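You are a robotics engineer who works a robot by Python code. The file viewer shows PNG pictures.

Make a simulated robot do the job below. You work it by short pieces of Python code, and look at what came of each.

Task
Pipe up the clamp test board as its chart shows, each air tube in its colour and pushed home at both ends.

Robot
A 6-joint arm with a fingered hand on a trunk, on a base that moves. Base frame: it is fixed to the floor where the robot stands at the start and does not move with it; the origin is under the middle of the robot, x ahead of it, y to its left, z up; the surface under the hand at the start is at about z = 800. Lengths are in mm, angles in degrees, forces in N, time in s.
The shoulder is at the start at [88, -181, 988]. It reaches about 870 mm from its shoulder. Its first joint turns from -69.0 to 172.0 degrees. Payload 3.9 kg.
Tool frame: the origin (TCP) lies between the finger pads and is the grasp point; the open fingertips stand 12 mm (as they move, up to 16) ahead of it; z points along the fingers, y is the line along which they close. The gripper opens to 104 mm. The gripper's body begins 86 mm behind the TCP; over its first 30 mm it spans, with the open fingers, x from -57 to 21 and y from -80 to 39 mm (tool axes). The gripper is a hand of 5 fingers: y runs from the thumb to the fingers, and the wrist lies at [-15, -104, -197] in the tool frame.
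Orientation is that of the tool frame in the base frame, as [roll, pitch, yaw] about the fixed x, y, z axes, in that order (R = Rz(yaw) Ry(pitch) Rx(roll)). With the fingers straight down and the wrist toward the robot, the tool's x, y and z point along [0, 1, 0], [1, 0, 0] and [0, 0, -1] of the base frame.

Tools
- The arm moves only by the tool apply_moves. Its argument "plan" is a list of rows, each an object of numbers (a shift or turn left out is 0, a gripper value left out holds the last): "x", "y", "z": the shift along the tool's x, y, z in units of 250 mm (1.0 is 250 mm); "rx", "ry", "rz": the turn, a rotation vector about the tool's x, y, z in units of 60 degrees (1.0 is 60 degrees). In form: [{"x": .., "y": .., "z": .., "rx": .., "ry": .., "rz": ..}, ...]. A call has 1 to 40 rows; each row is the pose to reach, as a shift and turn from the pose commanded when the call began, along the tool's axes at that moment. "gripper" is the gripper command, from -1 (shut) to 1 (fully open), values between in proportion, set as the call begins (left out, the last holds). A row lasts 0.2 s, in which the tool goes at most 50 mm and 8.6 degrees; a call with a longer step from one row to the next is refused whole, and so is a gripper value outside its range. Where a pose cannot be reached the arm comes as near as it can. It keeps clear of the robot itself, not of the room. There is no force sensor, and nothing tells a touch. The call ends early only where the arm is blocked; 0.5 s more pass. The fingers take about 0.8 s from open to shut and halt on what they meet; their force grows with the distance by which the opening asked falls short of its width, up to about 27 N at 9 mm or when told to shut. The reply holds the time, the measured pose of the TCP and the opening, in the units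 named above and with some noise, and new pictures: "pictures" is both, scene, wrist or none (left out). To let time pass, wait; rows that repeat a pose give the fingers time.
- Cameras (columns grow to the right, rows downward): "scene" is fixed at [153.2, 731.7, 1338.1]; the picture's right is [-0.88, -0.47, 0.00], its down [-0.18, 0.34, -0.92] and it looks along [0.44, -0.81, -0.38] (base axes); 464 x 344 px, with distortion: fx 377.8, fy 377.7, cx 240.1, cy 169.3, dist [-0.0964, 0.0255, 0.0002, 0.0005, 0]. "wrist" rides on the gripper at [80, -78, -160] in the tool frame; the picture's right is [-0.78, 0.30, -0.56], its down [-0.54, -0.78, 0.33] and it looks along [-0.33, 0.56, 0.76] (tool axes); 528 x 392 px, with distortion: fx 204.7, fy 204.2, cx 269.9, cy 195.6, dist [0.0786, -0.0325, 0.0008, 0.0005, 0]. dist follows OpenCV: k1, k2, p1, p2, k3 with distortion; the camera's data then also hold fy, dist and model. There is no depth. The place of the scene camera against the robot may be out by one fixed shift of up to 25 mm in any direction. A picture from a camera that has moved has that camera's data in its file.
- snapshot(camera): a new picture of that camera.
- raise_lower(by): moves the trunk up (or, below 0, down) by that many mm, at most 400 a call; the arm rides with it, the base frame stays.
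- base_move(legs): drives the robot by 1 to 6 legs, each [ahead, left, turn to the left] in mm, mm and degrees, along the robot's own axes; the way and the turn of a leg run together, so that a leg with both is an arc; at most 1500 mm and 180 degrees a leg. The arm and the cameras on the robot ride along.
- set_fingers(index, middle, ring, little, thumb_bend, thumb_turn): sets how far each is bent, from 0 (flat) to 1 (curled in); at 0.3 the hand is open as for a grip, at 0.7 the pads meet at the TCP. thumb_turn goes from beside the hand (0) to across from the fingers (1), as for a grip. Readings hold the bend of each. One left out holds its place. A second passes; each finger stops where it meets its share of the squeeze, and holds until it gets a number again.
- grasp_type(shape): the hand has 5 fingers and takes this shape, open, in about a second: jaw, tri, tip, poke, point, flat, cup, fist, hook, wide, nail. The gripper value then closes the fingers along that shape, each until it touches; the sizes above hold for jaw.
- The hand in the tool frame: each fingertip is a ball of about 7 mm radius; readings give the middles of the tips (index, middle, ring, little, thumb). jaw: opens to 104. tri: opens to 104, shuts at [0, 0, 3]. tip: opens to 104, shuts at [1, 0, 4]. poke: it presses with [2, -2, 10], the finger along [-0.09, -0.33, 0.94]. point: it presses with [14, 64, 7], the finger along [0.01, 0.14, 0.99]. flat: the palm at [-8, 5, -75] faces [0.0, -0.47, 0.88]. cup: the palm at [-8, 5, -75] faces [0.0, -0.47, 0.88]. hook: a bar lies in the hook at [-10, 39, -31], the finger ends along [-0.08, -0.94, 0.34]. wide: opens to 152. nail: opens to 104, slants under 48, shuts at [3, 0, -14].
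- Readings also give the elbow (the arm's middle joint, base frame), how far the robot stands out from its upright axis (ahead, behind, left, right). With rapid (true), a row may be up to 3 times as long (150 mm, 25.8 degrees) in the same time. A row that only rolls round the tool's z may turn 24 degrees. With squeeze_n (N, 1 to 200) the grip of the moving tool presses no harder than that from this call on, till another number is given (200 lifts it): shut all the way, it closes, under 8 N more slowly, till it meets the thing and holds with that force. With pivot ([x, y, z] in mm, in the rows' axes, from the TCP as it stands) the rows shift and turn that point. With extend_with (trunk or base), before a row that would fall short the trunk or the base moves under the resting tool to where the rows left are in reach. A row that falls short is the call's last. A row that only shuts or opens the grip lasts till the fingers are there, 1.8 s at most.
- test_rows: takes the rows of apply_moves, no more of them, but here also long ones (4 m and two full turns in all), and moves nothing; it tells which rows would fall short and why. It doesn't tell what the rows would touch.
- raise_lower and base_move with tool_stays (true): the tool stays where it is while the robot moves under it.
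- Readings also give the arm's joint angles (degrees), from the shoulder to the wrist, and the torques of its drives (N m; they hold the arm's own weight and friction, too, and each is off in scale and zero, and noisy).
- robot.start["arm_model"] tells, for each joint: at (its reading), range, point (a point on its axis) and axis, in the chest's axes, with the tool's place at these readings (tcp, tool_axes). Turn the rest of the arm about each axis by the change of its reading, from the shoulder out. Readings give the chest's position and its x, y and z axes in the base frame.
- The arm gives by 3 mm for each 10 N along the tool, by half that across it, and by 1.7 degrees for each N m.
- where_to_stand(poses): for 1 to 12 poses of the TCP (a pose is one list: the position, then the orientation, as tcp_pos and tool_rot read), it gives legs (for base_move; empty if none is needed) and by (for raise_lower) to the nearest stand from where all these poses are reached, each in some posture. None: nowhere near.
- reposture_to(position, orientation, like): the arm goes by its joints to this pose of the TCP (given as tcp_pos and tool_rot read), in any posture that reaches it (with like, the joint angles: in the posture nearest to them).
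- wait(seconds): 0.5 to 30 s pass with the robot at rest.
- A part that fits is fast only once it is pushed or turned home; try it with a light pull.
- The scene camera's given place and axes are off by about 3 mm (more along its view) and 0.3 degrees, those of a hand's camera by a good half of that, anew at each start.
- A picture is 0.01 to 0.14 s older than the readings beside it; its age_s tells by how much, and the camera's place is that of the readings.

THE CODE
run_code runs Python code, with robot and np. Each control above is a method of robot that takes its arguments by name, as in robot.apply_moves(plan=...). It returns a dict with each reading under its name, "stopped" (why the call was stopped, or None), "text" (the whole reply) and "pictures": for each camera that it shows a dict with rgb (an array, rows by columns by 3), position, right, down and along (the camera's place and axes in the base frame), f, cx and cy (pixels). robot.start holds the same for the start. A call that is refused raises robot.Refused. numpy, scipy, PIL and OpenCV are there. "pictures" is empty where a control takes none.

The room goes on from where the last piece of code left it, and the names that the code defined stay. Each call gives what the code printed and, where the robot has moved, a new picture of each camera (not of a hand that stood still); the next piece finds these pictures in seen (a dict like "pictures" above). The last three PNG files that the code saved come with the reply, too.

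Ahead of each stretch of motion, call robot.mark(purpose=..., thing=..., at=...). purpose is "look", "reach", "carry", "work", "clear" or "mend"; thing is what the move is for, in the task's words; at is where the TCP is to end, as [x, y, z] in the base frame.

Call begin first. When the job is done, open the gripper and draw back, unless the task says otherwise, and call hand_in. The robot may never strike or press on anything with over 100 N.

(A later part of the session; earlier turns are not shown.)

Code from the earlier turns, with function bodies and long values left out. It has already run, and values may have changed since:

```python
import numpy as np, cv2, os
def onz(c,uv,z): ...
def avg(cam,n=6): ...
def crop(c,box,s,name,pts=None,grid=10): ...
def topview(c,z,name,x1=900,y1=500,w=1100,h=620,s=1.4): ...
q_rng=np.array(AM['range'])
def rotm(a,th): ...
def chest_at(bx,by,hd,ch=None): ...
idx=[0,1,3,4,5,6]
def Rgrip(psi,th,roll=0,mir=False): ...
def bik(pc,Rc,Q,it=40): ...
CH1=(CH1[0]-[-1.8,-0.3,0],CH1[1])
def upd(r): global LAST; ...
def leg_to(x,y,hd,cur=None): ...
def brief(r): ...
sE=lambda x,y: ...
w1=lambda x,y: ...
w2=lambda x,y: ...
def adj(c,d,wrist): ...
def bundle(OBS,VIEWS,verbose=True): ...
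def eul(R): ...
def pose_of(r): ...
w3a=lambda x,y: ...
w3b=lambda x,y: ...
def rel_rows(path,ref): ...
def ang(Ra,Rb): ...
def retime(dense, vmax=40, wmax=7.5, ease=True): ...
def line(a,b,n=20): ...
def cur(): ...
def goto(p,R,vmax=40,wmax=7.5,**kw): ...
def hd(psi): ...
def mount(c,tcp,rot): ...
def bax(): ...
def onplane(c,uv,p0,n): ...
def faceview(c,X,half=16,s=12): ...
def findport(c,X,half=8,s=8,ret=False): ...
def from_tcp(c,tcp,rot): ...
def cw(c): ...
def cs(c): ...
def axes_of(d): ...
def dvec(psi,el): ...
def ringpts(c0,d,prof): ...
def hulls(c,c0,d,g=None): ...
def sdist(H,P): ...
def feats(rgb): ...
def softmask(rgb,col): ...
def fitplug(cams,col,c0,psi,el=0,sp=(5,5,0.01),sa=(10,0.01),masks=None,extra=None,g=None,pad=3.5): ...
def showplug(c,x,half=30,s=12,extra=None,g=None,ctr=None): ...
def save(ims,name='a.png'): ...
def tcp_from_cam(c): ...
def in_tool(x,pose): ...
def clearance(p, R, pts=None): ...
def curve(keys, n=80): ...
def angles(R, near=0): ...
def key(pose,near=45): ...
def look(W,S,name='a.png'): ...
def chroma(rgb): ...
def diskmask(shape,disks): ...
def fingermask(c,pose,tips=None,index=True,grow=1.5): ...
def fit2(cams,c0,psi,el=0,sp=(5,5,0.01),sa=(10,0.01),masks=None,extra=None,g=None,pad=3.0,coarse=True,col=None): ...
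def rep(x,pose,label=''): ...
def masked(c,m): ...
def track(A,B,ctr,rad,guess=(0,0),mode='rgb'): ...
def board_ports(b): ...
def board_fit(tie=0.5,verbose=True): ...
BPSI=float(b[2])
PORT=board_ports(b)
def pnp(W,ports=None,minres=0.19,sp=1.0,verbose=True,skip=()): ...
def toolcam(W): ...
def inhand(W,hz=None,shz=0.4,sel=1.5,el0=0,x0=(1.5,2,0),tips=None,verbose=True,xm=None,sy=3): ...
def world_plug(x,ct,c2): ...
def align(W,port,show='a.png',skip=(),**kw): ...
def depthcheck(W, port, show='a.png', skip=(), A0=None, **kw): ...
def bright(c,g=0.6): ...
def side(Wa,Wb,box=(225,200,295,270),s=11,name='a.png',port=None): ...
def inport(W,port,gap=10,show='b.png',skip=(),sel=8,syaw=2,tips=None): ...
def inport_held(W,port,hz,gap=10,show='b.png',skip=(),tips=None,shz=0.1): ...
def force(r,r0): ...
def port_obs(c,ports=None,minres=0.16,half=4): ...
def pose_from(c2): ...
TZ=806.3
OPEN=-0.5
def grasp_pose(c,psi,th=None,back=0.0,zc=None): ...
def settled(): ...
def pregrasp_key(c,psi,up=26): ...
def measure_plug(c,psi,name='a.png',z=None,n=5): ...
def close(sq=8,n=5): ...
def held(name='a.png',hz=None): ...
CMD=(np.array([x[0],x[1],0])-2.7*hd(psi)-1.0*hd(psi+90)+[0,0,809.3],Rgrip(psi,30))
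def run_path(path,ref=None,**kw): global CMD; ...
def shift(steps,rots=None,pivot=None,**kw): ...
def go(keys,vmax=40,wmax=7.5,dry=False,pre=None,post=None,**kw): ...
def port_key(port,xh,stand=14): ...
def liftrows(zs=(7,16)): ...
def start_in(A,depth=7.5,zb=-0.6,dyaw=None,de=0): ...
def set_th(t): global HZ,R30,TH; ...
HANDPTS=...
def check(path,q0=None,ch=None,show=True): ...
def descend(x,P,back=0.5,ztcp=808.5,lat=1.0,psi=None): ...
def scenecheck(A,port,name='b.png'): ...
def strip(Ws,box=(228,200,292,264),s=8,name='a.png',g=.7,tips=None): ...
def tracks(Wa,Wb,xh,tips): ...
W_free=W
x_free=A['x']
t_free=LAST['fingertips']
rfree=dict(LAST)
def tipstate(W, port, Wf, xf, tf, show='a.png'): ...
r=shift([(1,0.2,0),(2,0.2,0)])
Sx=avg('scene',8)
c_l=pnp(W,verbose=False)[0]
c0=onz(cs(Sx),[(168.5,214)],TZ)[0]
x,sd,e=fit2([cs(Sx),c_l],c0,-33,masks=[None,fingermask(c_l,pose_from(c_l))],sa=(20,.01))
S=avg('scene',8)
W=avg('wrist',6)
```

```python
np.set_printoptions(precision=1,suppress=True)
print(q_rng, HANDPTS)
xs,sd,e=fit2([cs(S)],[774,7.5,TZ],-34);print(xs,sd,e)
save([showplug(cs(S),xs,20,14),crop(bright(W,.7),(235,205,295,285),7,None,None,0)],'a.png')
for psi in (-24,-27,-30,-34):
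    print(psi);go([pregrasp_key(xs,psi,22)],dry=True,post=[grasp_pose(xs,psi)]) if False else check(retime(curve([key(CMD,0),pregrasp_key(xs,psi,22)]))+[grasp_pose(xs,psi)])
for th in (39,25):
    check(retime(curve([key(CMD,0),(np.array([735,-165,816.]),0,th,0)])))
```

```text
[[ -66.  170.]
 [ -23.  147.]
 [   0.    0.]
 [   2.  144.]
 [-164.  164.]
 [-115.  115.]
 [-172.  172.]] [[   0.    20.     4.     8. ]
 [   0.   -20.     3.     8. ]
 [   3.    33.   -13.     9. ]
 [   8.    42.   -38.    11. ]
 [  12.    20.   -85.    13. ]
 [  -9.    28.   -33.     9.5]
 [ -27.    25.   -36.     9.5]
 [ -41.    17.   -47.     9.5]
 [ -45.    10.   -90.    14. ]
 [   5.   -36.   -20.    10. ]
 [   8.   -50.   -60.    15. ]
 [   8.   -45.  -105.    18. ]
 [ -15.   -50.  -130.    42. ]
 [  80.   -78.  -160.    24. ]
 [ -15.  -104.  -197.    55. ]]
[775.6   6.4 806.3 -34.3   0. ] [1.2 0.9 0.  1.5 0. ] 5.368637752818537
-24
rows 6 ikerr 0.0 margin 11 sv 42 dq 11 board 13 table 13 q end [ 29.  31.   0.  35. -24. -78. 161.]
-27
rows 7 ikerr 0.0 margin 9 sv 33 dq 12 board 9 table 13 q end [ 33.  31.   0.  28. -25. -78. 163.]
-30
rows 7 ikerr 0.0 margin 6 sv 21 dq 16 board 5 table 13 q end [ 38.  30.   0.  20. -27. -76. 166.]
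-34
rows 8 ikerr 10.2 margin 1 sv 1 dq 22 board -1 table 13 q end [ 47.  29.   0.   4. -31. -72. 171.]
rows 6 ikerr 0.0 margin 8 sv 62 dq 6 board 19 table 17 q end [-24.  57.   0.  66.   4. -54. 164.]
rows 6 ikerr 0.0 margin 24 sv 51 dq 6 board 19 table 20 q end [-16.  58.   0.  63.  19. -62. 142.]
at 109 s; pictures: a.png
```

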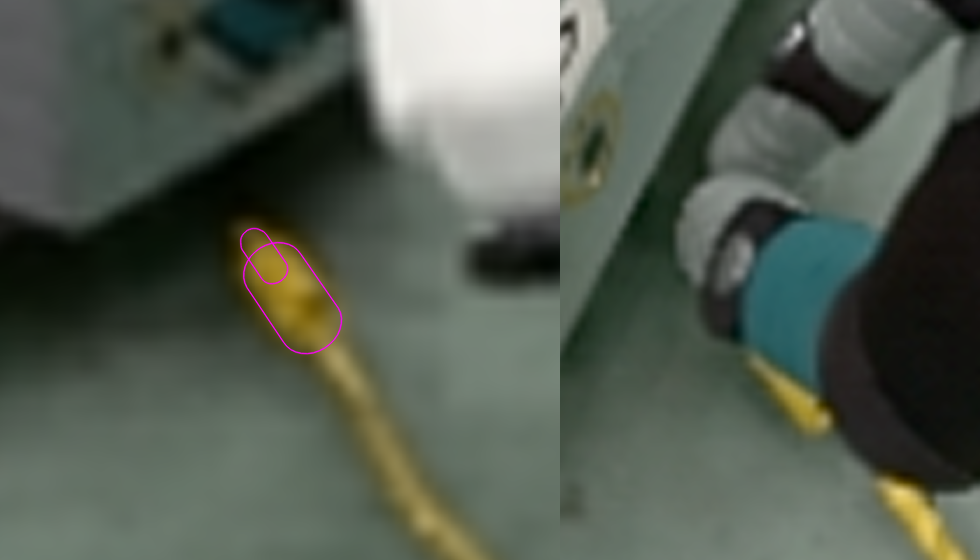

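```python
k=pregrasp_key(xs,-26,22)
robot.mark(purpose='mend',thing='free plug of the yellow air tube',at=[float(v) for v in k[0]])
r=go([(np.array([768,7,850.]),-10,39,0),k],gripper=OPEN,post=[(k[0],Rgrip(-26,39))])
x,W,P=measure_plug(xs,-34)
```

```text
rows 7 ikerr 0.0 margin 12 sv 52 dq 7 board 16 table 35 q end [ 26.  32.   0.  42. -21. -85. 160.]
t 111.2 tcp [768.2, 10.1, 833.7] rot [179.9, -38.8, -25.8] open 26.7 stopped None
  q [25.3, 32.4, 0.0, 44.2, -21.0, -86.2, 159.9] base [29.9, 249.6, 45.1] trunk [-384.0, 73.0]
  bend [0.6, 0.93, 0.95, 0.96, 0.61, 1.0] tips [[1.4, 20.6, 4.6], [-9.2, -4.6, -47.4], [-24.7, -6.7, -54.8], [-35.3, -8.8, -61.9], [0.7, -21.1, 3.0]]
plug [777.3   5.6 806.3 -34.4   0. ] e 5.3 hand [767.9  10.1 833. ]
at 111 s; pictures: scene, wrist, a.png
```

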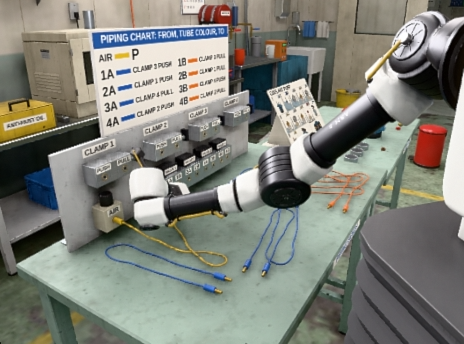

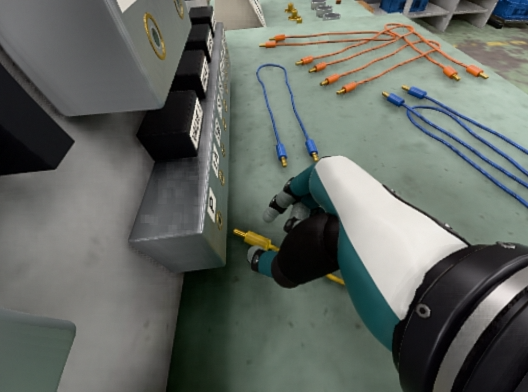

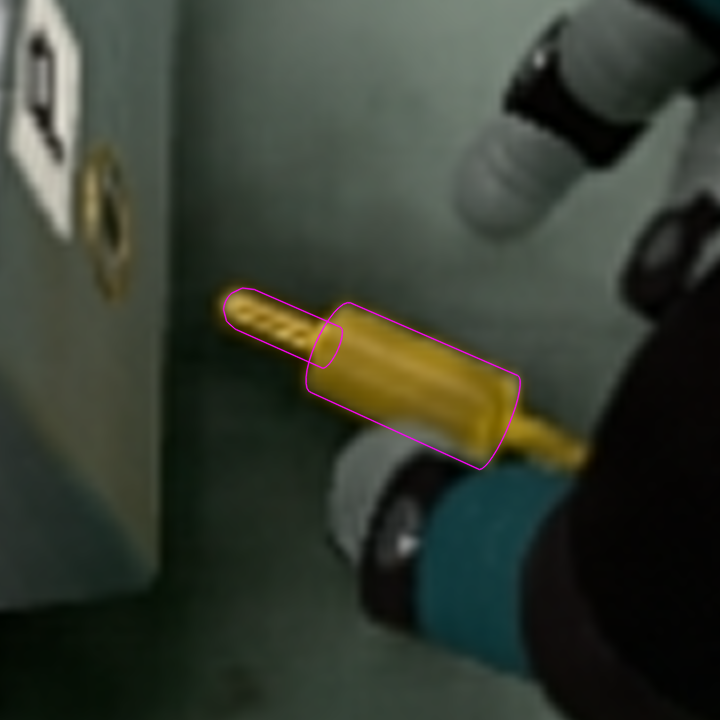

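```python
def tipz(r):
    p,R=pose_of(r);return np.array([(p+R@np.array(r['fingertips'][j]))[2] for j in (0,4)])
robot.mark(purpose='reach',thing='free plug of the yellow air tube',at=[773.,7.,809.5])
r=descend(x,P,back=0.5,ztcp=809.5,psi=-27);print(tipz(r))
Wd=avg('wrist',5);print(tcp_from_cam(Wd)[0])
r=close(10,6);print(tipz(r))
Wc=avg('wrist',5);print(tcp_from_cam(Wc)[0]);tc=r['fingertips']
robot.mark(purpose='carry',thing='free plug of the yellow air tube',at=[773.,7.,822.])
r=run_path(liftrows((1.5,3,5,8,13)));brief(r);print(tipz(r))
xh,Wh=held('b.png')
strip([Wd,Wc,Wh],name='a.png')
```

```text
rows 5 ikerr 0.0 margin 8 sv 29 dq 6 board 9 table 11 q end [ 34.  31.   0.  26. -26. -76. 164.]
t 112.7 tcp [774.2, 7.3, 810.5] rot [-179.9, -39.0, -26.8] open 27.1 stopped None
  q [32.2, 30.9, 0.0, 29.2, -24.9, -78.2, 163.3] base [29.9, 249.6, 45.1] trunk [-384.0, 73.0]
  bend [0.6, 0.93, 0.95, 0.96, 0.6, 1.0] tips [[-0.1, 19.0, 4.2], [-9.2, -4.6, -47.4], [-24.7, -6.7, -54.8], [-35.3, -8.8, -61.9], [0.9, -20.1, 3.0]]
[807.1 808.8]
[772.5   7.4 810.4]
t 114.5 tcp [776.2, 7.3, 811.8] rot [-179.9, -39.0, -26.8] open 7.4 stopped None
  q [32.3, 30.9, 0.0, 29.0, -25.0, -78.1, 163.3] base [30.0, 249.6, 45.1] trunk [-384.0, 73.0]
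  bend [0.68, 0.96, 0.98, 0.99, 0.67, 1.0] tips [[1.5, 9.1, 4.2], [-8.9, -3.6, -52.4], [-24.9, -7.8, -59.2], [-36.1, -8.1, -66.1], [1.8, -11.6, 2.5]]
[809.5 811. ]
[774.6   6.4 811.2]
t 115.9 tcp [772.3, 6.7, 821.1] rot [179.9, -38.8, -26.6] open 8.4 stopped None
  q [29.5, 31.6, 0.0, 35.4, -23.0, -81.9, 161.6] base [29.9, 249.6, 45.1] trunk [-384.0, 73.0]
  bend [0.68, 1.0, 1.0, 1.0, 0.66, 1.0] tips [[0.4, 10.1, 4.5], [-8.9, -2.7, -57.5], [-25.2, -5.2, -64.7], [-37.0, -6.6, -69.1], [1.2, -12.5, 3.0]]
[817.9 819.5]
in hand [ 2.4  1.3 -6.5 -1.5  0.1] tip [31.2  0.5 -6.5] e 6.2
at 116 s; pictures: scene, wrist, b.png, a.png
```

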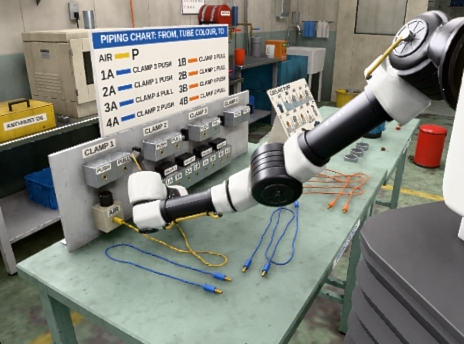

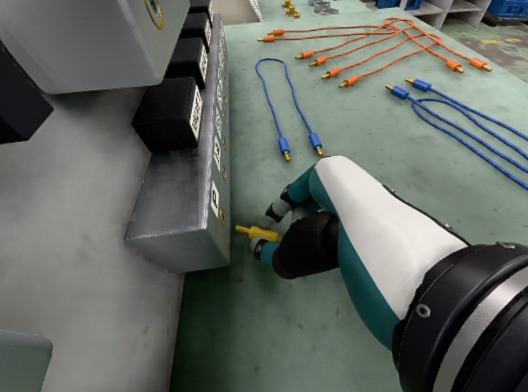

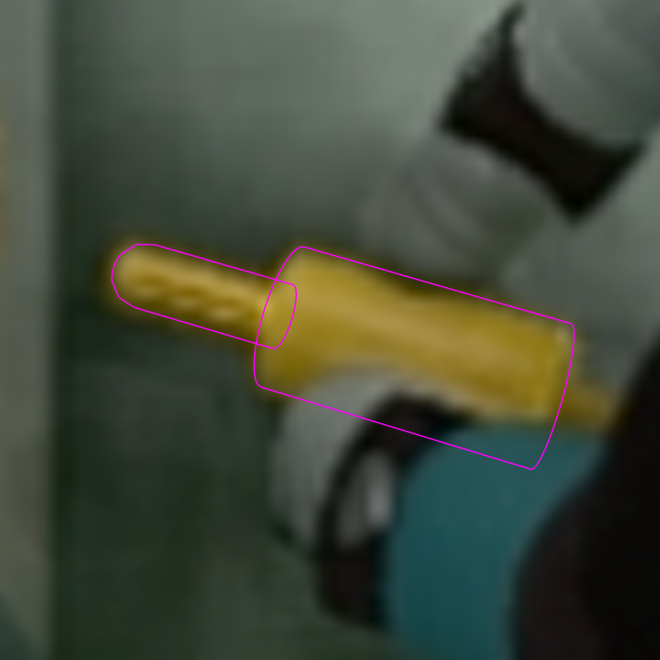

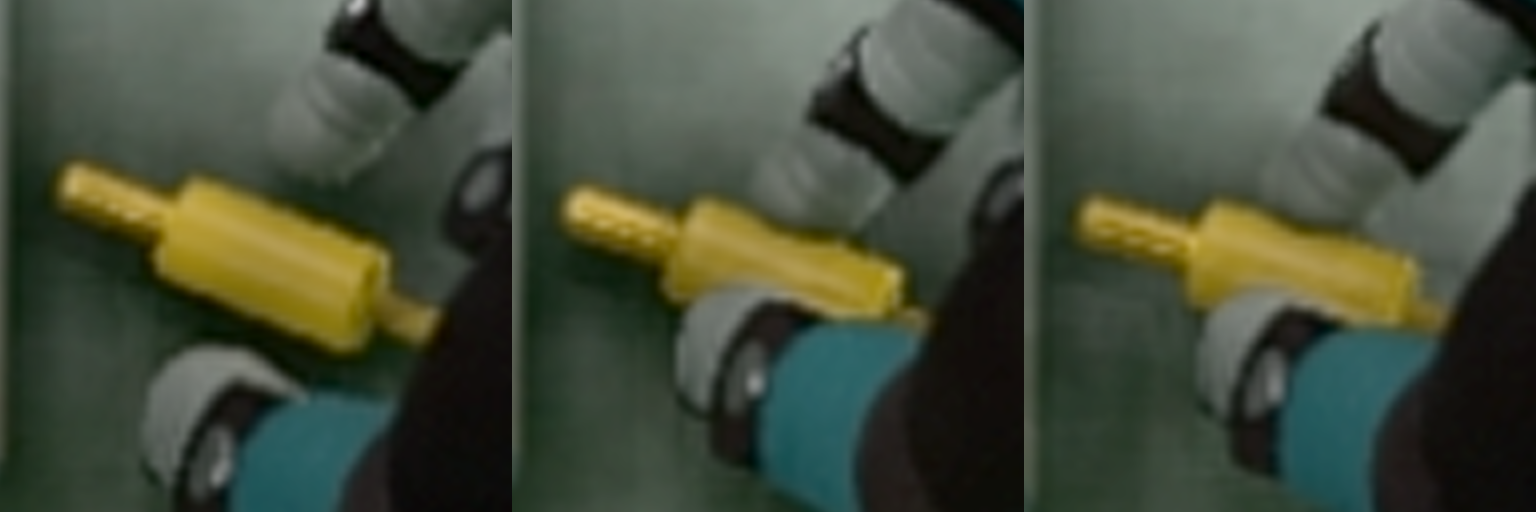

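```python
R0=Rgrip(0,39)
k=(np.array([676.,0,816]),0,39,0)
path=retime(curve([key(CMD,0),(np.array([740.,3,824]),-15,39,0),(np.array([680.,0,822]),0,39,0),k]),30,6)+[(np.array([676.,0,812.8]),R0)]
check(path)
path2=retime(curve([(np.array([676.,0,812.8]),0,39,0),(np.array([678.,0,822]),0,30,0),(np.array([678.,0,826]),0,0,0)]))
o,q=check(path+path2+[(np.array([679.,0,810]),Rgrip(0,0))]);print(o.round(0))
```

```text
rows 7 ikerr 0.0 margin 12 sv 53 dq 15 board 22 table 14 q end [-16.  40.   0.  87. -12. -80. 160.]
rows 15 ikerr 0.0 margin 12 sv 53 dq 15 board 22 table 14 q end [   9.   42.    0.   68.   10. -100.  120.]
[[  0.  12.  53.   8.  22.  24.]
 [  0.  14.  71.  15.  42.  24.]
 [  0.  15.  79.  12.  65.  24.]
 [  0.  14.  81.   9.  88.  23.]
 [  0.  12.  79.   7. 106.  21.]
 [  0.  12.  79.   3. 116.  17.]
 [  0.  12.  80.   1. 116.  14.]
 [  0.  15.  76.   5. 115.  19.]
 [  0.  22.  69.   7. 111.  23.]
 [  0.  24.  65.   7.  90.  26.]
 [  0.  20.  62.   7.  68.  28.]
 [  0.  16.  61.   8.  48.  29.]
 [  0.  13.  59.   6.  33.  30.]
 [  0.  12.  58.   3.  25.  30.]
 [  0.  15.  60.   4.  24.  14.]]
at 116 s; pictures: none, as the robot has not moved
```

```python
robot.mark(purpose='mend',thing='free plug of the yellow air tube',at=[678.,0.,826.])
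r=run_path(path);brief(r)
r=run_path([(CMD[0]+[0,0,.5],CMD[1])]+path2,gripper=OPEN);brief(r)
set_th(0)
x,W,P=measure_plug([679,1],0)
```

```text
t 118.4 tcp [676.2, 1.4, 812.7] rot [-179.9, -39.0, -0.1] open 7.5 stopped None
  q [-16.4, 40.7, 0.0, 87.7, -11.4, -81.0, 160.7] base [29.9, 249.6, 45.1] trunk [-384.0, 73.0]
  bend [0.67, 0.99, 1.0, 1.0, 0.66, 1.0] tips [[2.0, 9.1, 3.8], [-8.8, -1.8, -56.3], [-25.2, -5.2, -64.7], [-37.0, -6.6, -69.1], [1.2, -12.5, 3.0]]
t 121.2 tcp [679.0, -0.1, 826.1] rot [-179.7, 0.3, 0.2] open 27.7 stopped None
  q [6.7, 44.8, 0.0, 72.6, 13.7, -103.4, 120.7] base [29.9, 249.6, 45.1] trunk [-384.0, 73.0]
  bend [0.6, 0.93, 0.95, 0.96, 0.59, 1.0] tips [[0.5, 20.2, 4.5], [-8.0, -4.0, -46.4], [-24.4, -7.2, -56.5], [-36.1, -8.2, -62.6], [-0.1, -20.7, 3.7]]
plug [684.9   1.4 806.3 -52.7   0. ] e 21.4 hand [678.9  -1.1 824.4]
at 121 s; pictures: scene, wrist, a.png
```

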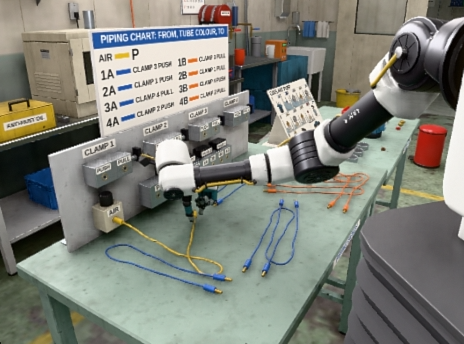

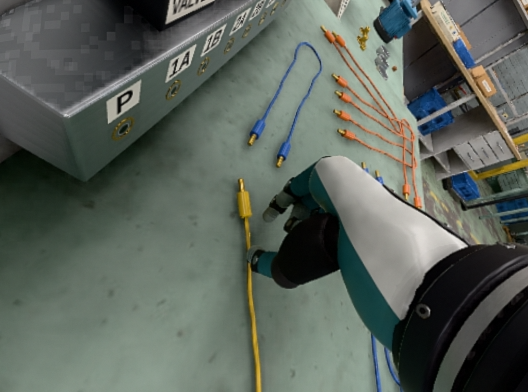

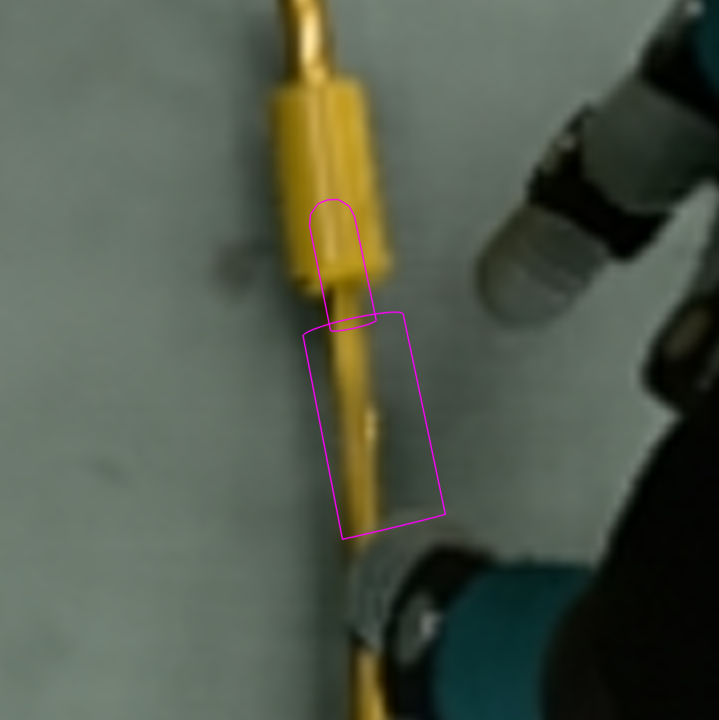

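```python
a=onz(cw(W),[244,204],TZ);b=onz(cw(W),[241,181],TZ);psi=np.degrees(np.arctan2(*(b-a)[1::-1]));print(a,b,psi)
x,W,P=measure_plug(a,psi)
S=avg('scene',8);topview(cs(S),803,'c.png',900,300,600,500,2)
for ps in (-30,-40,-50,-55):
  for th in (0,20,43):
    print(ps,th,end=' ');check(retime(curve([key(CMD,0),(np.array([x[0],x[1],811.]),ps,th,0)])))
```

```text
Traceback (most recent call last):
  File "code95", line 2, in <module>
    a=onz(cw(W),[244,204],TZ);b=onz(cw(W),[241,181],TZ);psi=np.degrees(np.arctan2(*(b-a)[1::-1]));print(a,b,psi)
                                                                       ~~~~~~~~~~^^^^^^^^^^^^^^^
TypeError: arctan2() takes from 2 to 3 positional arguments but 1 were given
at 121 s; pictures: none, as the robot has not moved
```

```python
def from_px(c,body,tip):
    a=np.ravel(onz(c,body,TZ));b=np.ravel(onz(c,tip,TZ));return a,np.degrees(np.arctan2(b[1]-a[1],b[0]-a[0]))
a,psi=from_px(cw(W),[244,204],[241,181]);print(a,psi)
x,W,P=measure_plug(a,psi)
S=avg('scene',8);topview(cs(S),803,'c.png',900,300,600,500,2)
for ps in (-30,-40,-50,-55):
  for th in (0,20,43):
    print(ps,th,end=' ');check(retime(curve([key(CMD,0),(np.array([x[0],x[1],811.]),ps,th,0)])))
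```

```text
[703.  -23.6 806.3] -57.42818652731177
plug [702.9 -23.5 806.3 -56.9   0. ] e 7.0 hand [678.9  -1.1 824.4]
-30 0 rows 6 ikerr 0.7 margin 9 sv 0 dq 16 board -24 table 15 q end [ 47.  39.   0.  11.  -2. -89. 129.]
-30 20 rows 7 ikerr 0.0 margin 12 sv 54 dq 6 board 21 table 15 q end [ 17.  39.   0.  55.   2. -99. 151.]
-30 43 rows 9 ikerr 0.0 margin 2 sv 59 dq 7 board 29 table 8 q end [  9.  33.   0.  60. -17. -93. 170.]
-40 0 rows 7 ikerr 24.7 margin 11 sv 12 dq 19 board -24 table 15 q end [  35.   40.    0.   31.    9. -104.  136.]
-40 20 rows 8 ikerr 0.0 margin 12 sv 41 dq 6 board 12 table 15 q end [  26.   37.    0.   43.    0. -100.  156.]
-40 43 rows 10 ikerr 0.0 margin -2 sv 58 dq 7 board 27 table 8 q end [ 18.  32.   0.  49. -18. -96. 174.]
-50 0 rows 8 ikerr 48.7 margin 10 sv 12 dq 18 board -24 table 15 q end [  41.   39.    0.   23.    9. -105.  140.]
-50 20 rows 9 ikerr 0.0 margin 11 sv 16 dq 9 board 4 table 15 q end [ 39.  36.   0.  22.  -4. -95. 161.]
-50 43 rows 11 ikerr 0.0 margin -8 sv 35 dq 8 board 26 table 8 q end [ 29.  31.   0.  32. -19. -95. 180.]
-55 0 rows 9 ikerr 59.4 margin 2 sv 9 dq 26 board -29 table 15 q end [ 53.  39.   0.   4.   3. -98. 141.]
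-55 20 rows 10 ikerr 9.1 margin 8 sv 0 dq 20 board 1 table 15 q end [ 45.  36.   0.  14.  -5. -93. 164.]
-55 43 rows 11 ikerr 0.0 margin -12 sv 11 dq 12 board 26 table 8 q end [ 40.  30.   0.  15. -22. -90. 184.]
at 121 s; pictures: a.png, c.png
```

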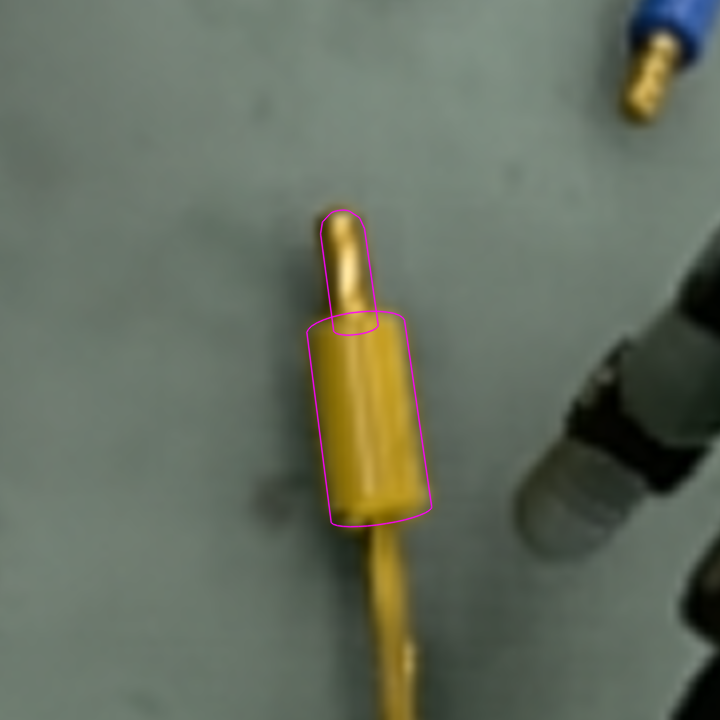

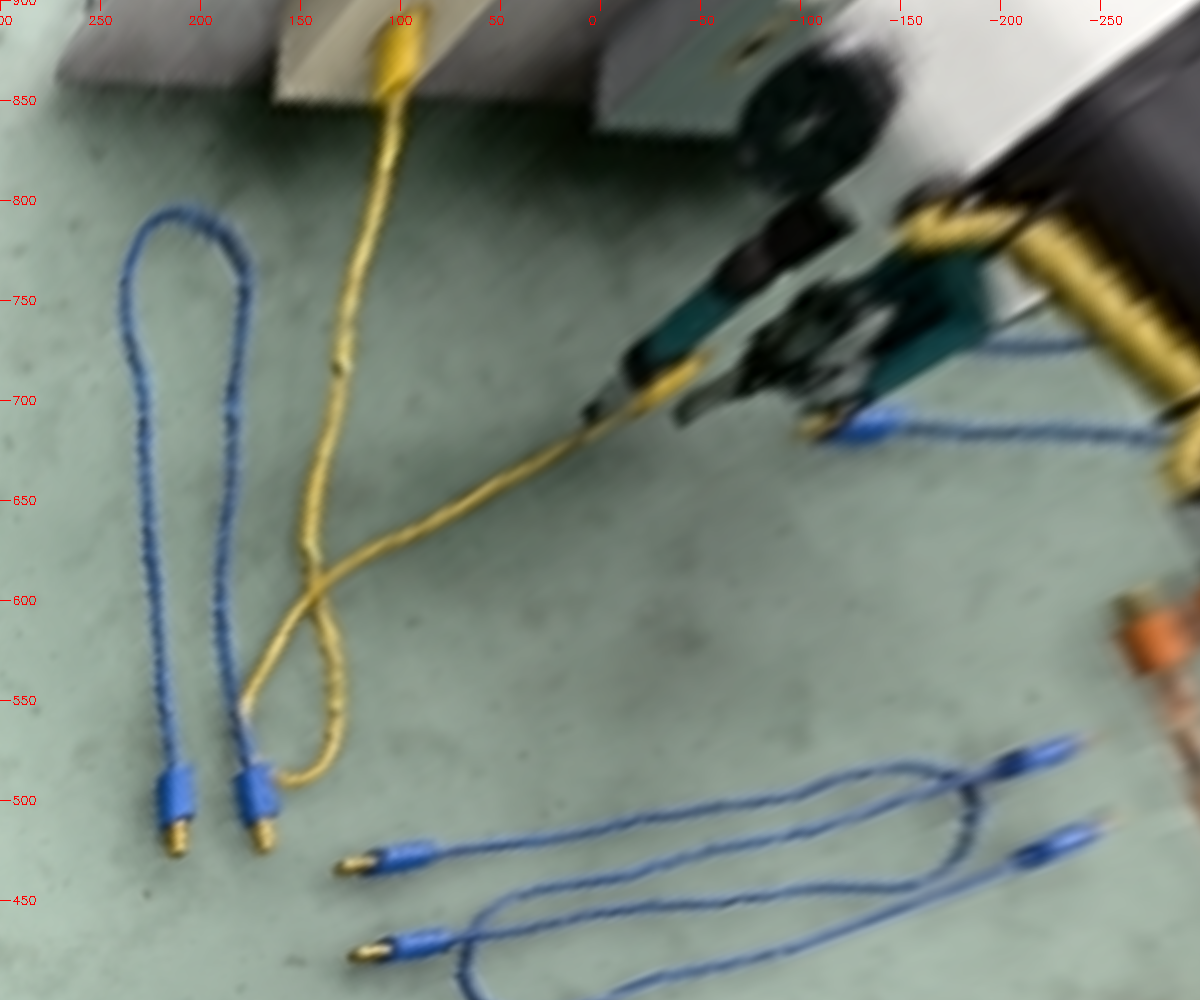

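```python
def stands(poses,bxs=(30,),bys=range(-500,401,50),hds=(0,15,30,45,60),dz=0,top=8,fam=-1):
    res=[];qs=np.array([[0,45,0,70,0,-80,q7] for q7 in (140,60,-30)],float)
    cand=[(bx,by,h) for bx in bxs for by in bys for h in hds]
    ch0=(CH1[0]+[0,0,dz],CH1[1])
    pc=[];Rc=[]
    for b in cand:
        ch=chest_at(*b,ch0)
        for p,R in poses: pc.append(ch[1].T@(np.array(p)-ch[0]));Rc.append(ch[1].T@R)
    pc=np.array(pc);Rc=np.array(Rc);N=len(pc)
    Q,e,pts,sv=bik(np.repeat(pc,3,0),np.repeat(Rc,3,0),np.tile(qs,(N,1)),60)
    mg=np.minimum(Q-q_rng[:,0],q_rng[:,1]-Q)[:,idx].min(1)
    sc=np.where((e<1)&(Q[:,5]*fam>0)&(Q[:,1]<90),np.minimum(mg,(sv-20)/1.5),-99).reshape(N,3)
    bi=sc.argmax(1);s=sc.max(1).reshape(len(cand),len(poses));Qb=Q.reshape(N,3,7)[np.arange(N),bi].reshape(len(cand),len(poses),7)
    o=np.argsort(-s.min(1))[:top]
    for i in o: print(cand[i],s[i].round(0),'q7',Qb[i][:,6].round(0))
    return cand,s
PS=[(np.array([703,-23.5,810]),Rgrip(-50,25)),(np.array([665,-35,810]),Rgrip(-35,0)),(np.array([665,-35,813]),Rgrip(-35,43)),(PORT['P']-[15,0,-5],Rgrip(BPSI,30)),(PORT['P']-[50,0,-5],Rgrip(BPSI,30))]
_=stands(PS,bxs=(30,60,90),bys=range(-100,401,25),hds=(15,25,35,45,55),top=14)
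print([ (ps,th,np.round(clearance(np.array([665,-35,810.]),Rgrip(ps,th))[0])) for ps in (-20,-35,-50) for th in (0,8)])
print(CH1)
```

```text
(90, 350, 25) [12. 12. 10. 41. 36.] q7 [157. 127. 162. 122. 124.]
(90, 375, 25) [ 9. 13. 10. 40. 38.] q7 [156. 125. 162. 122. 124.]
(90, 325, 25) [14.  9. 10. 39. 34.] q7 [158. 128. 162. 123. 124.]
(90, 300, 25) [13.  7. 11. 38. 33.] q7 [159. 130. 161. 123. 124.]
(90, 275, 25) [11.  5. 10. 37. 32.] q7 [161. 131. 162. 124. 124.]
(90, 400, 25) [ 5.  8. 10. 39. 40.] q7 [155. 123. 162. 122. 125.]
(60, 275, 35) [ 9.  6.  4. 35. 30.] q7 [163. 135. 168. 130. 132.]
(60, 250, 35) [ 8.  4.  4. 34. 29.] q7 [164. 137. 168. 130. 131.]
(90, 250, 25) [10.  4. 10. 36. 31.] q7 [162. 133. 162. 125. 124.]
(60, 300, 35) [11.  8.  4. 37. 31.] q7 [161. 134. 168. 130. 133.]
(60, 325, 35) [10. 10.  3. 37. 33.] q7 [160. 132. 169. 130. 134.]
(90, 225, 25) [ 8.  3. 10. 35. 31.] q7 [164. 134. 162. 125. 124.]
(60, 225, 35) [ 7.  3.  5. 33. 28.] q7 [165. 138. 167. 130. 131.]
(60, 350, 35) [ 7. 10.  2. 35. 36.] q7 [159. 130. 170. 130. 135.]
[(-20, 0, np.float64(13.0)), (-20, 8, np.float64(35.0)), (-35, 0, np.float64(3.0)), (-35, 8, np.float64(23.0)), (-50, 0, np.float64(1.0)), (-50, 8, np.float64(17.0))]
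(array([ -24.4,   -5.3, 1280.4]), array([[ 1., -0.,  0.],
       [ 0.,  1., -0.],
       [-0.,  0.,  1.]]))
at 121 s; pictures: none, as the robot has not moved
```

```python
for ps in (-46,-48,-50):
  for th in (22,25,28):
    set_th(th);print(ps,th,end=' ');check(retime(curve([key(CMD,0),(np.array([688,-12,828.]),-15,20,0),pregrasp_key(x,ps,16)]))+[grasp_pose(x,ps)])
```

```text
-46 22 rows 10 ikerr 0.0 margin 9 sv 34 dq 8 board 13 table 17 q end [  30.   36.    0.   37.   -2. -100.  161.]
-46 25 rows 10 ikerr 0.0 margin 9 sv 38 dq 8 board 20 table 17 q end [  28.   36.    0.   39.   -3. -100.  163.]
-46 28 rows 10 ikerr 0.0 margin 6 sv 41 dq 8 board 26 table 16 q end [  27.   35.    0.   40.   -5. -100.  166.]
-48 22 rows 10 ikerr 0.0 margin 9 sv 29 dq 9 board 11 table 17 q end [ 33.  36.   0.  33.  -2. -99. 162.]
-48 25 rows 10 ikerr 0.0 margin 8 sv 33 dq 9 board 18 table 17 q end [ 31.  35.   0.  35.  -4. -99. 164.]
-48 28 rows 10 ikerr 0.0 margin 5 sv 36 dq 8 board 24 table 16 q end [ 29.  35.   0.  37.  -6. -99. 167.]
-50 22 rows 10 ikerr 0.0 margin 9 sv 23 dq 11 board 9 table 17 q end [ 36.  36.   0.  28.  -3. -98. 163.]
-50 25 rows 10 ikerr 0.0 margin 7 sv 28 dq 10 board 16 table 17 q end [ 34.  35.   0.  31.  -5. -99. 165.]
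-50 28 rows 11 ikerr 0.0 margin 4 sv 31 dq 9 board 22 table 16 q end [ 32.  34.   0.  33.  -6. -99. 168.]
at 121 s; pictures: none, as the robot has not moved
```

```python
set_th(25)
k=pregrasp_key(x,-50,16)
robot.mark(purpose='mend',thing='free plug of the yellow air tube',at=[float(v) for v in grasp_pose(x,-50)[0]])
r=go([(np.array([688,-12,828.]),-15,20,0),k],post=[(k[0],Rgrip(-50,25))])
x,W,P=measure_plug(x,x[3])
r=descend(x,P,back=-1.5,ztcp=809.8,psi=-50);print(tipz(r))
Wd=avg('wrist',5);print(tcp_from_cam(Wd)[0])
r=close(10,6);print(tipz(r))
Wc=avg('wrist',5);print(tcp_from_cam(Wc)[0]);tc=r['fingertips']
r=run_path(liftrows((1.5,3,5,7)));brief(r);print(tipz(r))
xh,Wh=held('b.png')
strip([Wd,Wc,Wh],name='a.png')
```

```text
rows 10 ikerr 0.0 margin 7 sv 39 dq 8 board 20 table 30 q end [  29.   36.    0.   41.   -2. -105.  165.]
t 124.2 tcp [697.5, -16.9, 828.1] rot [179.7, -24.8, -49.8] open 27.7 stopped None
  q [28.2, 36.5, 0.0, 42.8, -1.2, -105.9, 165.7] base [29.9, 249.6, 45.1] trunk [-384.0, 73.0]
  bend [0.6, 0.93, 0.95, 0.96, 0.59, 1.0] tips [[0.5, 20.2, 4.5], [-8.0, -4.0, -46.4], [-24.4, -7.2, -56.5], [-36.1, -8.2, -62.6], [-0.1, -20.7, 3.7]]
plug [704.6 -24.1 806.3 -57.    0. ] e 8.2 hand [699.1 -17.3 827.3]
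rows 5 ikerr 0.0 margin 7 sv 25 dq 4 board 15 table 14 q end [ 34.  35.   0.  29.  -5. -97. 165.]
t 125.6 tcp [702.7, -24.2, 812.3] rot [179.8, -25.0, -49.8] open 28.2 stopped None
  q [33.0, 35.7, 0.0, 31.9, -4.1, -98.7, 165.1] base [29.9, 249.6, 45.1] trunk [-384.0, 73.0]
  bend [0.59, 0.93, 0.95, 0.96, 0.59, 1.0] tips [[0.5, 20.2, 4.5], [-8.0, -4.0, -46.4], [-24.4, -7.2, -56.5], [-36.1, -8.2, -62.6], [1.3, -20.6, 3.0]]
[808.5 810.1]
[702.5 -24.5 812. ]
t 127.6 tcp [703.2, -24.6, 812.2] rot [-179.9, -25.3, -50.0] open 4.8 stopped None
  q [32.2, 35.8, 0.0, 33.3, -3.6, -99.1, 165.3] base [29.9, 249.6, 45.1] trunk [-384.0, 73.0]
  bend [0.68, 0.97, 1.0, 1.0, 0.67, 1.0] tips [[2.8, 7.5, 3.9], [-8.3, -3.5, -53.5], [-24.5, -6.6, -62.2], [-36.1, -8.3, -67.3], [1.6, -12.5, 3.2]]
[809.9 810. ]
[703.3 -23.7 811.1]
t 128.8 tcp [702.1, -24.6, 815.7] rot [-179.9, -25.0, -50.1] open 4.8 stopped None
  q [30.7, 36.2, 0.0, 36.3, -2.6, -101.2, 165.3] base [29.9, 249.6, 45.1] trunk [-384.0, 73.0]
  bend [0.67, 1.0, 1.0, 1.0, 0.68, 1.0] tips [[1.4, 8.9, 4.0], [-8.8, -3.3, -58.5], [-24.4, -4.9, -64.0], [-37.0, -6.1, -70.1], [1.7, -13.4, 4.2]]
[812.7 812.6]
in hand [-0.1  2.9 -6.5 -5.8 -0.3] tip [28.7 -0.  -6.6] e 14.6
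at 129 s; pictures: scene, wrist, b.png, a.png
```

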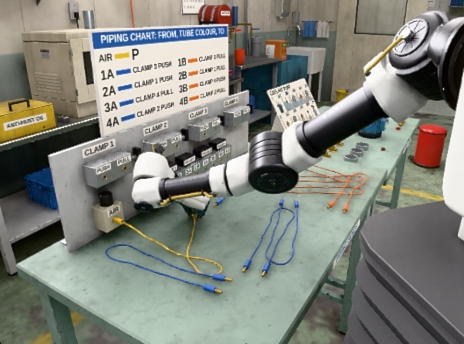

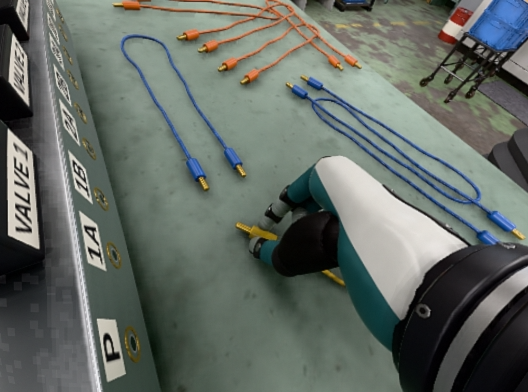

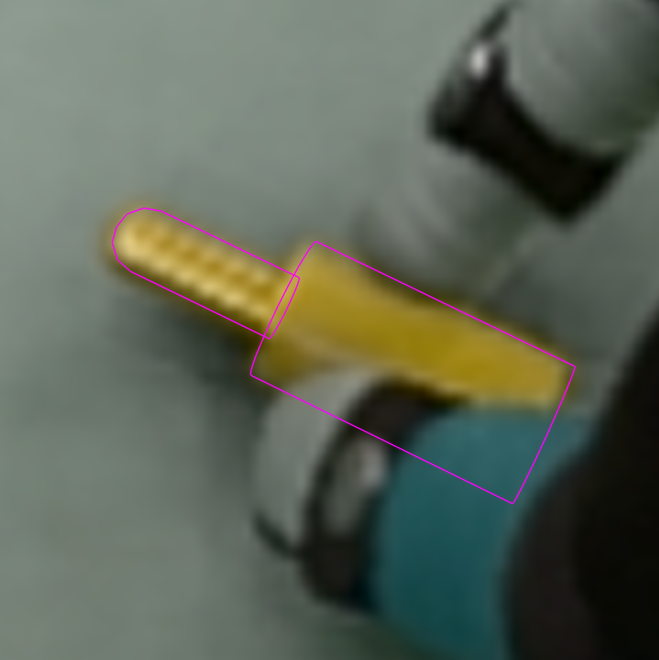

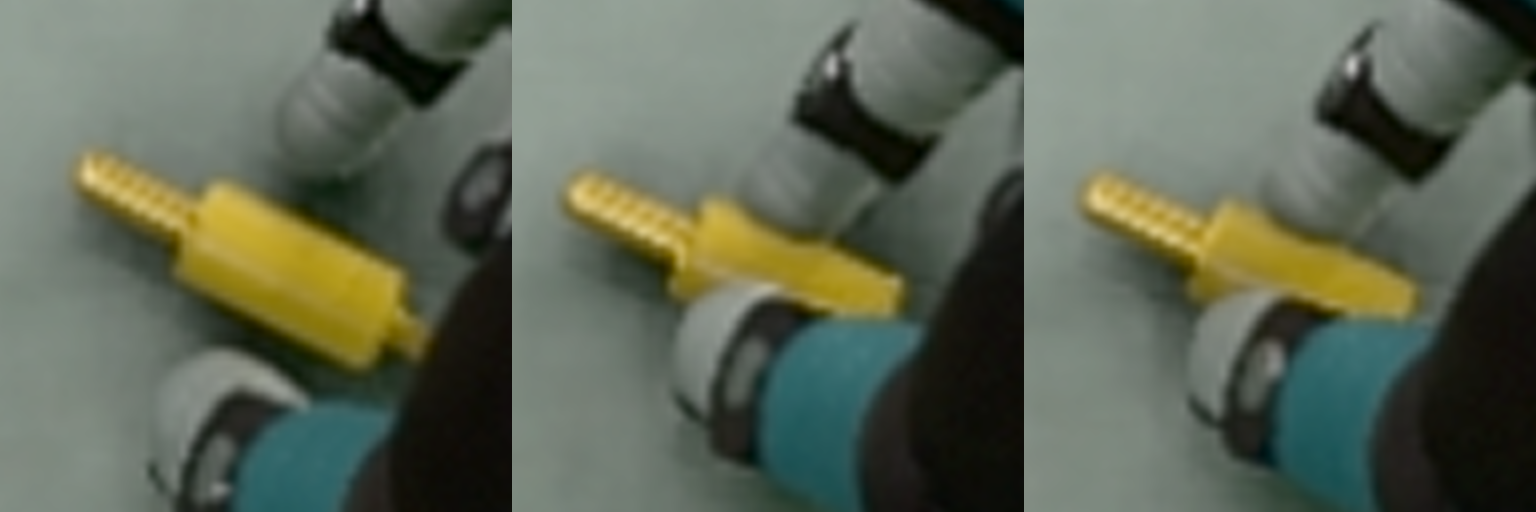

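```python
def at_pinch(pp,psi,th):
    R=Rgrip(psi,th);return (np.array(pp,float)-R@np.array([1.5,0,4.]),R)
robot.mark(purpose='mend',thing='free plug of the yellow air tube',at=[670.,-10.,808.5])
k=(at_pinch([672,-10,813],-12,25)[0],-12,25,0)
post=[at_pinch([672,-10,z],-12,t) for z,t in [(809.5,24),(808,20),(807,14),(806,8),(805,3),(804.5,0),(804.5,0)]]
r=go([k],vmax=20,wmax=7,post=post,dry=True)
r=go([k],vmax=20,wmax=7,post=post[:1]);rf=r
r=run_path(post[1:],squeeze_n=6,gripper=-1);brief(r);print(tipz(r),force(r,rf))
set_th(0);Wp=avg('wrist',5);Pp=tcp_from_cam(Wp);print(Pp[0])
xh,ct,m=inhand(Wp,hz=TZ-Pp[0][2],x0=(0,2,-5));save([showplug(bright(ct,.8),xh,30,11)],'b.png')
strip([Wh,Wp],name='a.png')
```

```text
rows 14 ikerr 0.0 margin 9 sv 41 dq 12 board 17 table 12 q end [  12.   42.    0.   64.   13. -105.  128.]
rows 8 ikerr 0.0 margin 9 sv 41 dq 12 board 21 table 17 q end [ -6.  42.   0.  82.   4. -97. 152.]
t 130.9 tcp [668.2, -9.1, 818.8] rot [-179.9, -24.5, -11.7] open 0.3 stopped None
  q [-6.8, 43.3, 0.0, 84.4, 4.5, -97.1, 152.8] base [29.9, 249.6, 45.1] trunk [-384.0, 73.0]
  bend [0.71, 1.0, 1.0, 1.0, 0.71, 1.0] tips [[1.7, 3.7, 3.3], [-8.8, -3.3, -58.5], [-24.5, -4.3, -65.2], [-37.0, -6.1, -70.1], [3.9, -6.3, 1.9]]
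t 132.4 tcp [671.3, -11.1, 818.9] rot [179.8, -0.8, -11.7] open 3.4 stopped None
  q [10.4, 43.7, 0.0, 66.1, 14.3, -105.6, 128.4] base [29.9, 249.6, 45.1] trunk [-384.0, 73.0]
  bend [0.71, 1.0, 1.0, 1.0, 0.69, 1.0] tips [[1.7, 3.7, 3.3], [-7.7, -3.2, -57.2], [-25.8, -5.5, -64.1], [-37.0, -6.1, -70.1], [3.0, -7.7, 1.4]]
[815.6 817.5] [ 1.3 -1.1 -6.5]
[670.8 -11.3 818.2]
in hand [ -1.8   2.7 -11.9 -11.4  -0.1] tip [ 26.5  -3.  -11.9] e 4.6
at 132 s; pictures: scene, wrist, b.png, a.png
```

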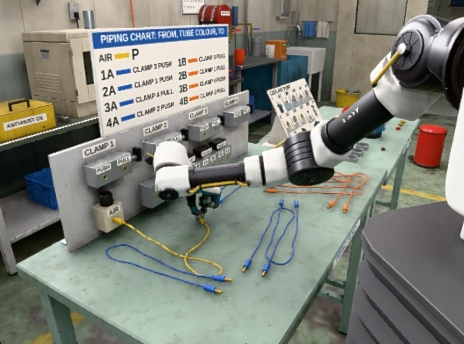

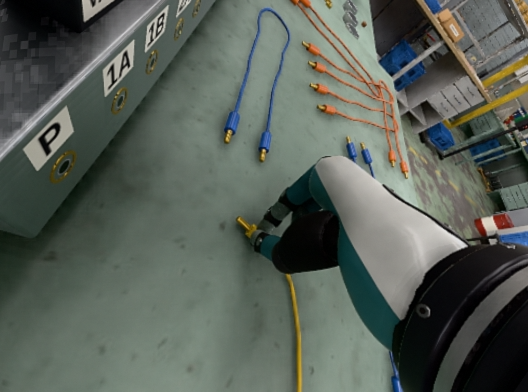

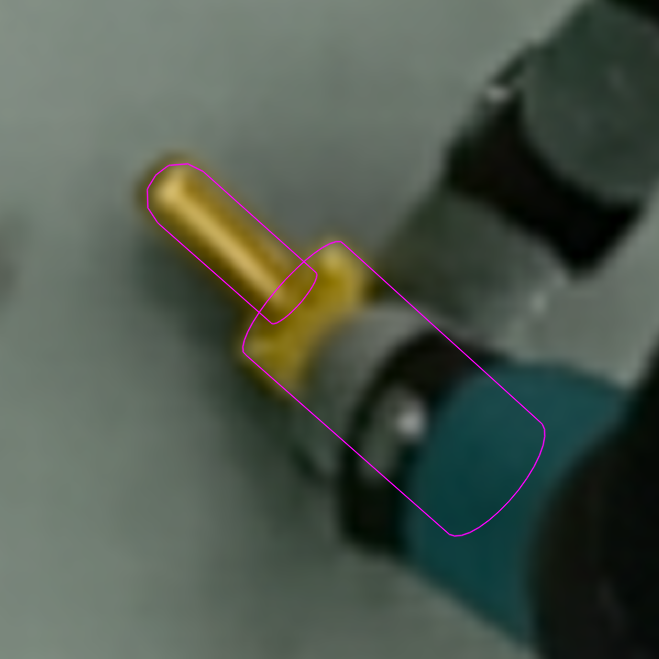

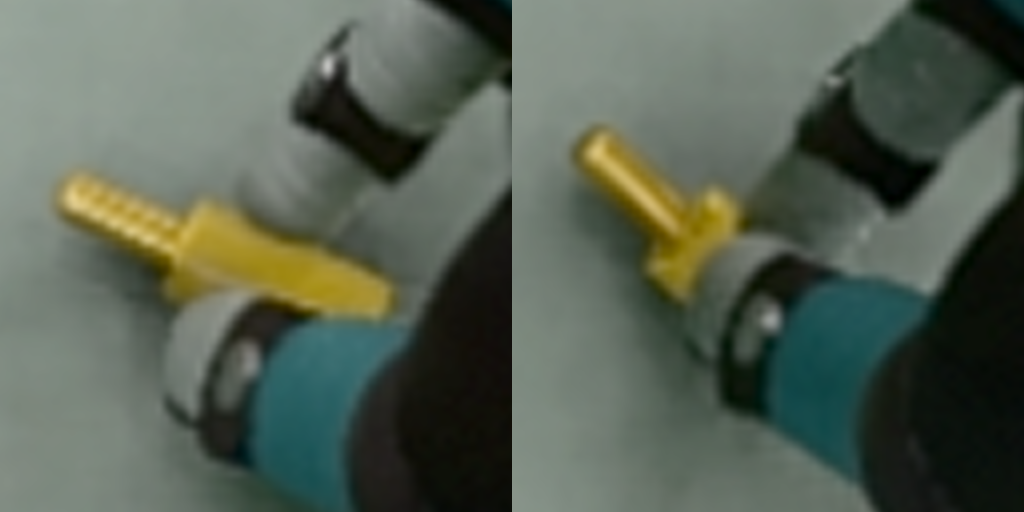

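```python
robot.mark(purpose='mend',thing='free plug of the yellow air tube',at=[671.,-9.,809.])
X=Pp[0]+rotm(np.array([0,0,1.]),np.radians(-12))@np.r_[xh[:2],0];print(X)
pp=lambda z,ps:at_pinch([X[0]+1.5,X[1]-1.5,z],ps,0)
r=run_path([pp(808,-15),pp(808,-19),pp(807,-20),pp(806,-20),pp(805.5,-20)],gripper=-0.7,squeeze_n=12);brief(r);print(tipz(r))
Wd=avg('wrist',5);Pp=tcp_from_cam(Wd);print(Pp[0])
xh,ct,m=inhand(Wd,hz=TZ-Pp[0][2],x0=(0,2,-5));save([showplug(bright(ct,.8),xh,30,11),crop(bright(Wd,.7),(228,200,292,264),10,None,None,0)],'b.png')
```

```text
[669.6  -8.3 818.2]
t 133.9 tcp [669.6, -9.3, 812.0] rot [180.0, 0.1, -20.0] open 16.4 stopped None
  q [15.0, 42.3, 0.0, 60.1, 14.6, -107.8, 132.7] base [29.9, 249.6, 45.1] trunk [-384.0, 73.0]
  bend [0.64, 0.93, 0.95, 0.96, 0.63, 1.0] tips [[0.1, 13.8, 3.7], [-8.3, -4.3, -48.3], [-25.5, -7.2, -56.4], [-36.3, -8.9, -62.3], [-1.4, -17.4, 3.0]]
[808.3 809. ]
[669.6 -10.6 811.7]
in hand [  4.6  -0.9  -5.4 -35.1   0.5] tip [ 28.2 -17.5  -5.2] e 9.5
at 134 s; pictures: scene, wrist, b.png
```

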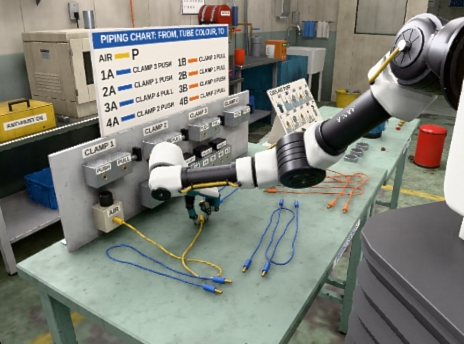

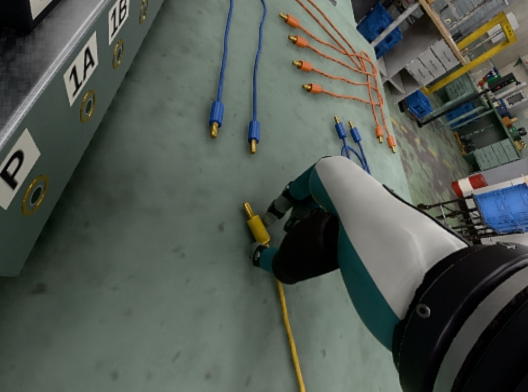

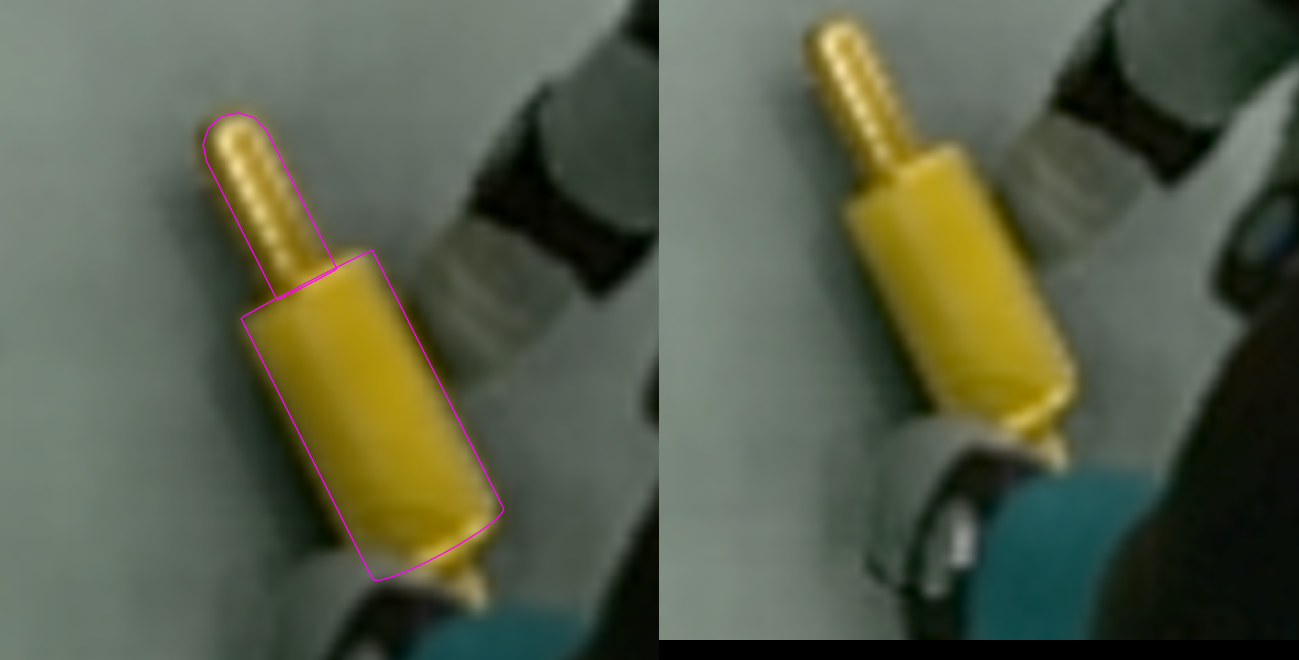

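```python
x,W,P=measure_plug([673,-13],-55)
for ps in (-45,-52,-57):
  for th in (6,10,15,20):
    print(ps,th,end=' ');check(retime(curve([key(CMD,0),(np.array([x[0],x[1],830.]),ps,th,0),(np.array([x[0]+3,x[1]-3,803.]),ps,th,0)])))
```

```text
plug [673.6 -12.9 806.3 -55.3   0. ] e 8.9 hand [669.6 -10.6 811.7]
-45 6 rows 5 ikerr 0.0 margin 6 sv 25 dq 8 board 3 table 7 q end [  32.   39.    0.   34.   10. -104.  149.]
-45 10 rows 5 ikerr 0.0 margin 6 sv 34 dq 7 board 10 table 7 q end [  28.   39.    0.   40.    9. -105.  153.]
-45 15 rows 6 ikerr 0.0 margin 6 sv 41 dq 6 board 11 table 7 q end [  24.   38.    0.   46.    7. -105.  158.]
-45 20 rows 6 ikerr 0.0 margin 6 sv 47 dq 7 board 13 table 7 q end [  21.   37.    0.   49.    4. -105.  162.]
-52 6 rows 6 ikerr 0.7 margin 6 sv 0 dq 19 board 2 table 7 q end [ 46.  38.   0.  13.   4. -96. 152.]
-52 10 rows 6 ikerr 0.0 margin 6 sv 19 dq 10 board 9 table 7 q end [  36.   38.    0.   28.    8. -102.  157.]
-52 15 rows 7 ikerr 0.0 margin 5 sv 30 dq 7 board 10 table 7 q end [  31.   37.    0.   36.    7. -104.  161.]
-52 20 rows 7 ikerr 0.0 margin 5 sv 36 dq 7 board 12 table 7 q end [  28.   36.    0.   40.    4. -105.  166.]
-57 6 rows 7 ikerr 18.9 margin 6 sv 0 dq 21 board 2 table 7 q end [ 46.  38.   0.  12.   6. -98. 154.]
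-57 10 rows 7 ikerr 2.5 margin 5 sv 5 dq 21 board 8 table 7 q end [ 48.  38.   0.   9.   2. -94. 158.]
-57 15 rows 7 ikerr 0.0 margin 5 sv 16 dq 11 board 10 table 7 q end [  38.   37.    0.   25.    5. -101.  164.]
-57 20 rows 7 ikerr 0.0 margin 4 sv 25 dq 9 board 11 table 7 q end [  34.   36.    0.   31.    3. -103.  168.]
at 134 s; pictures: a.png
```

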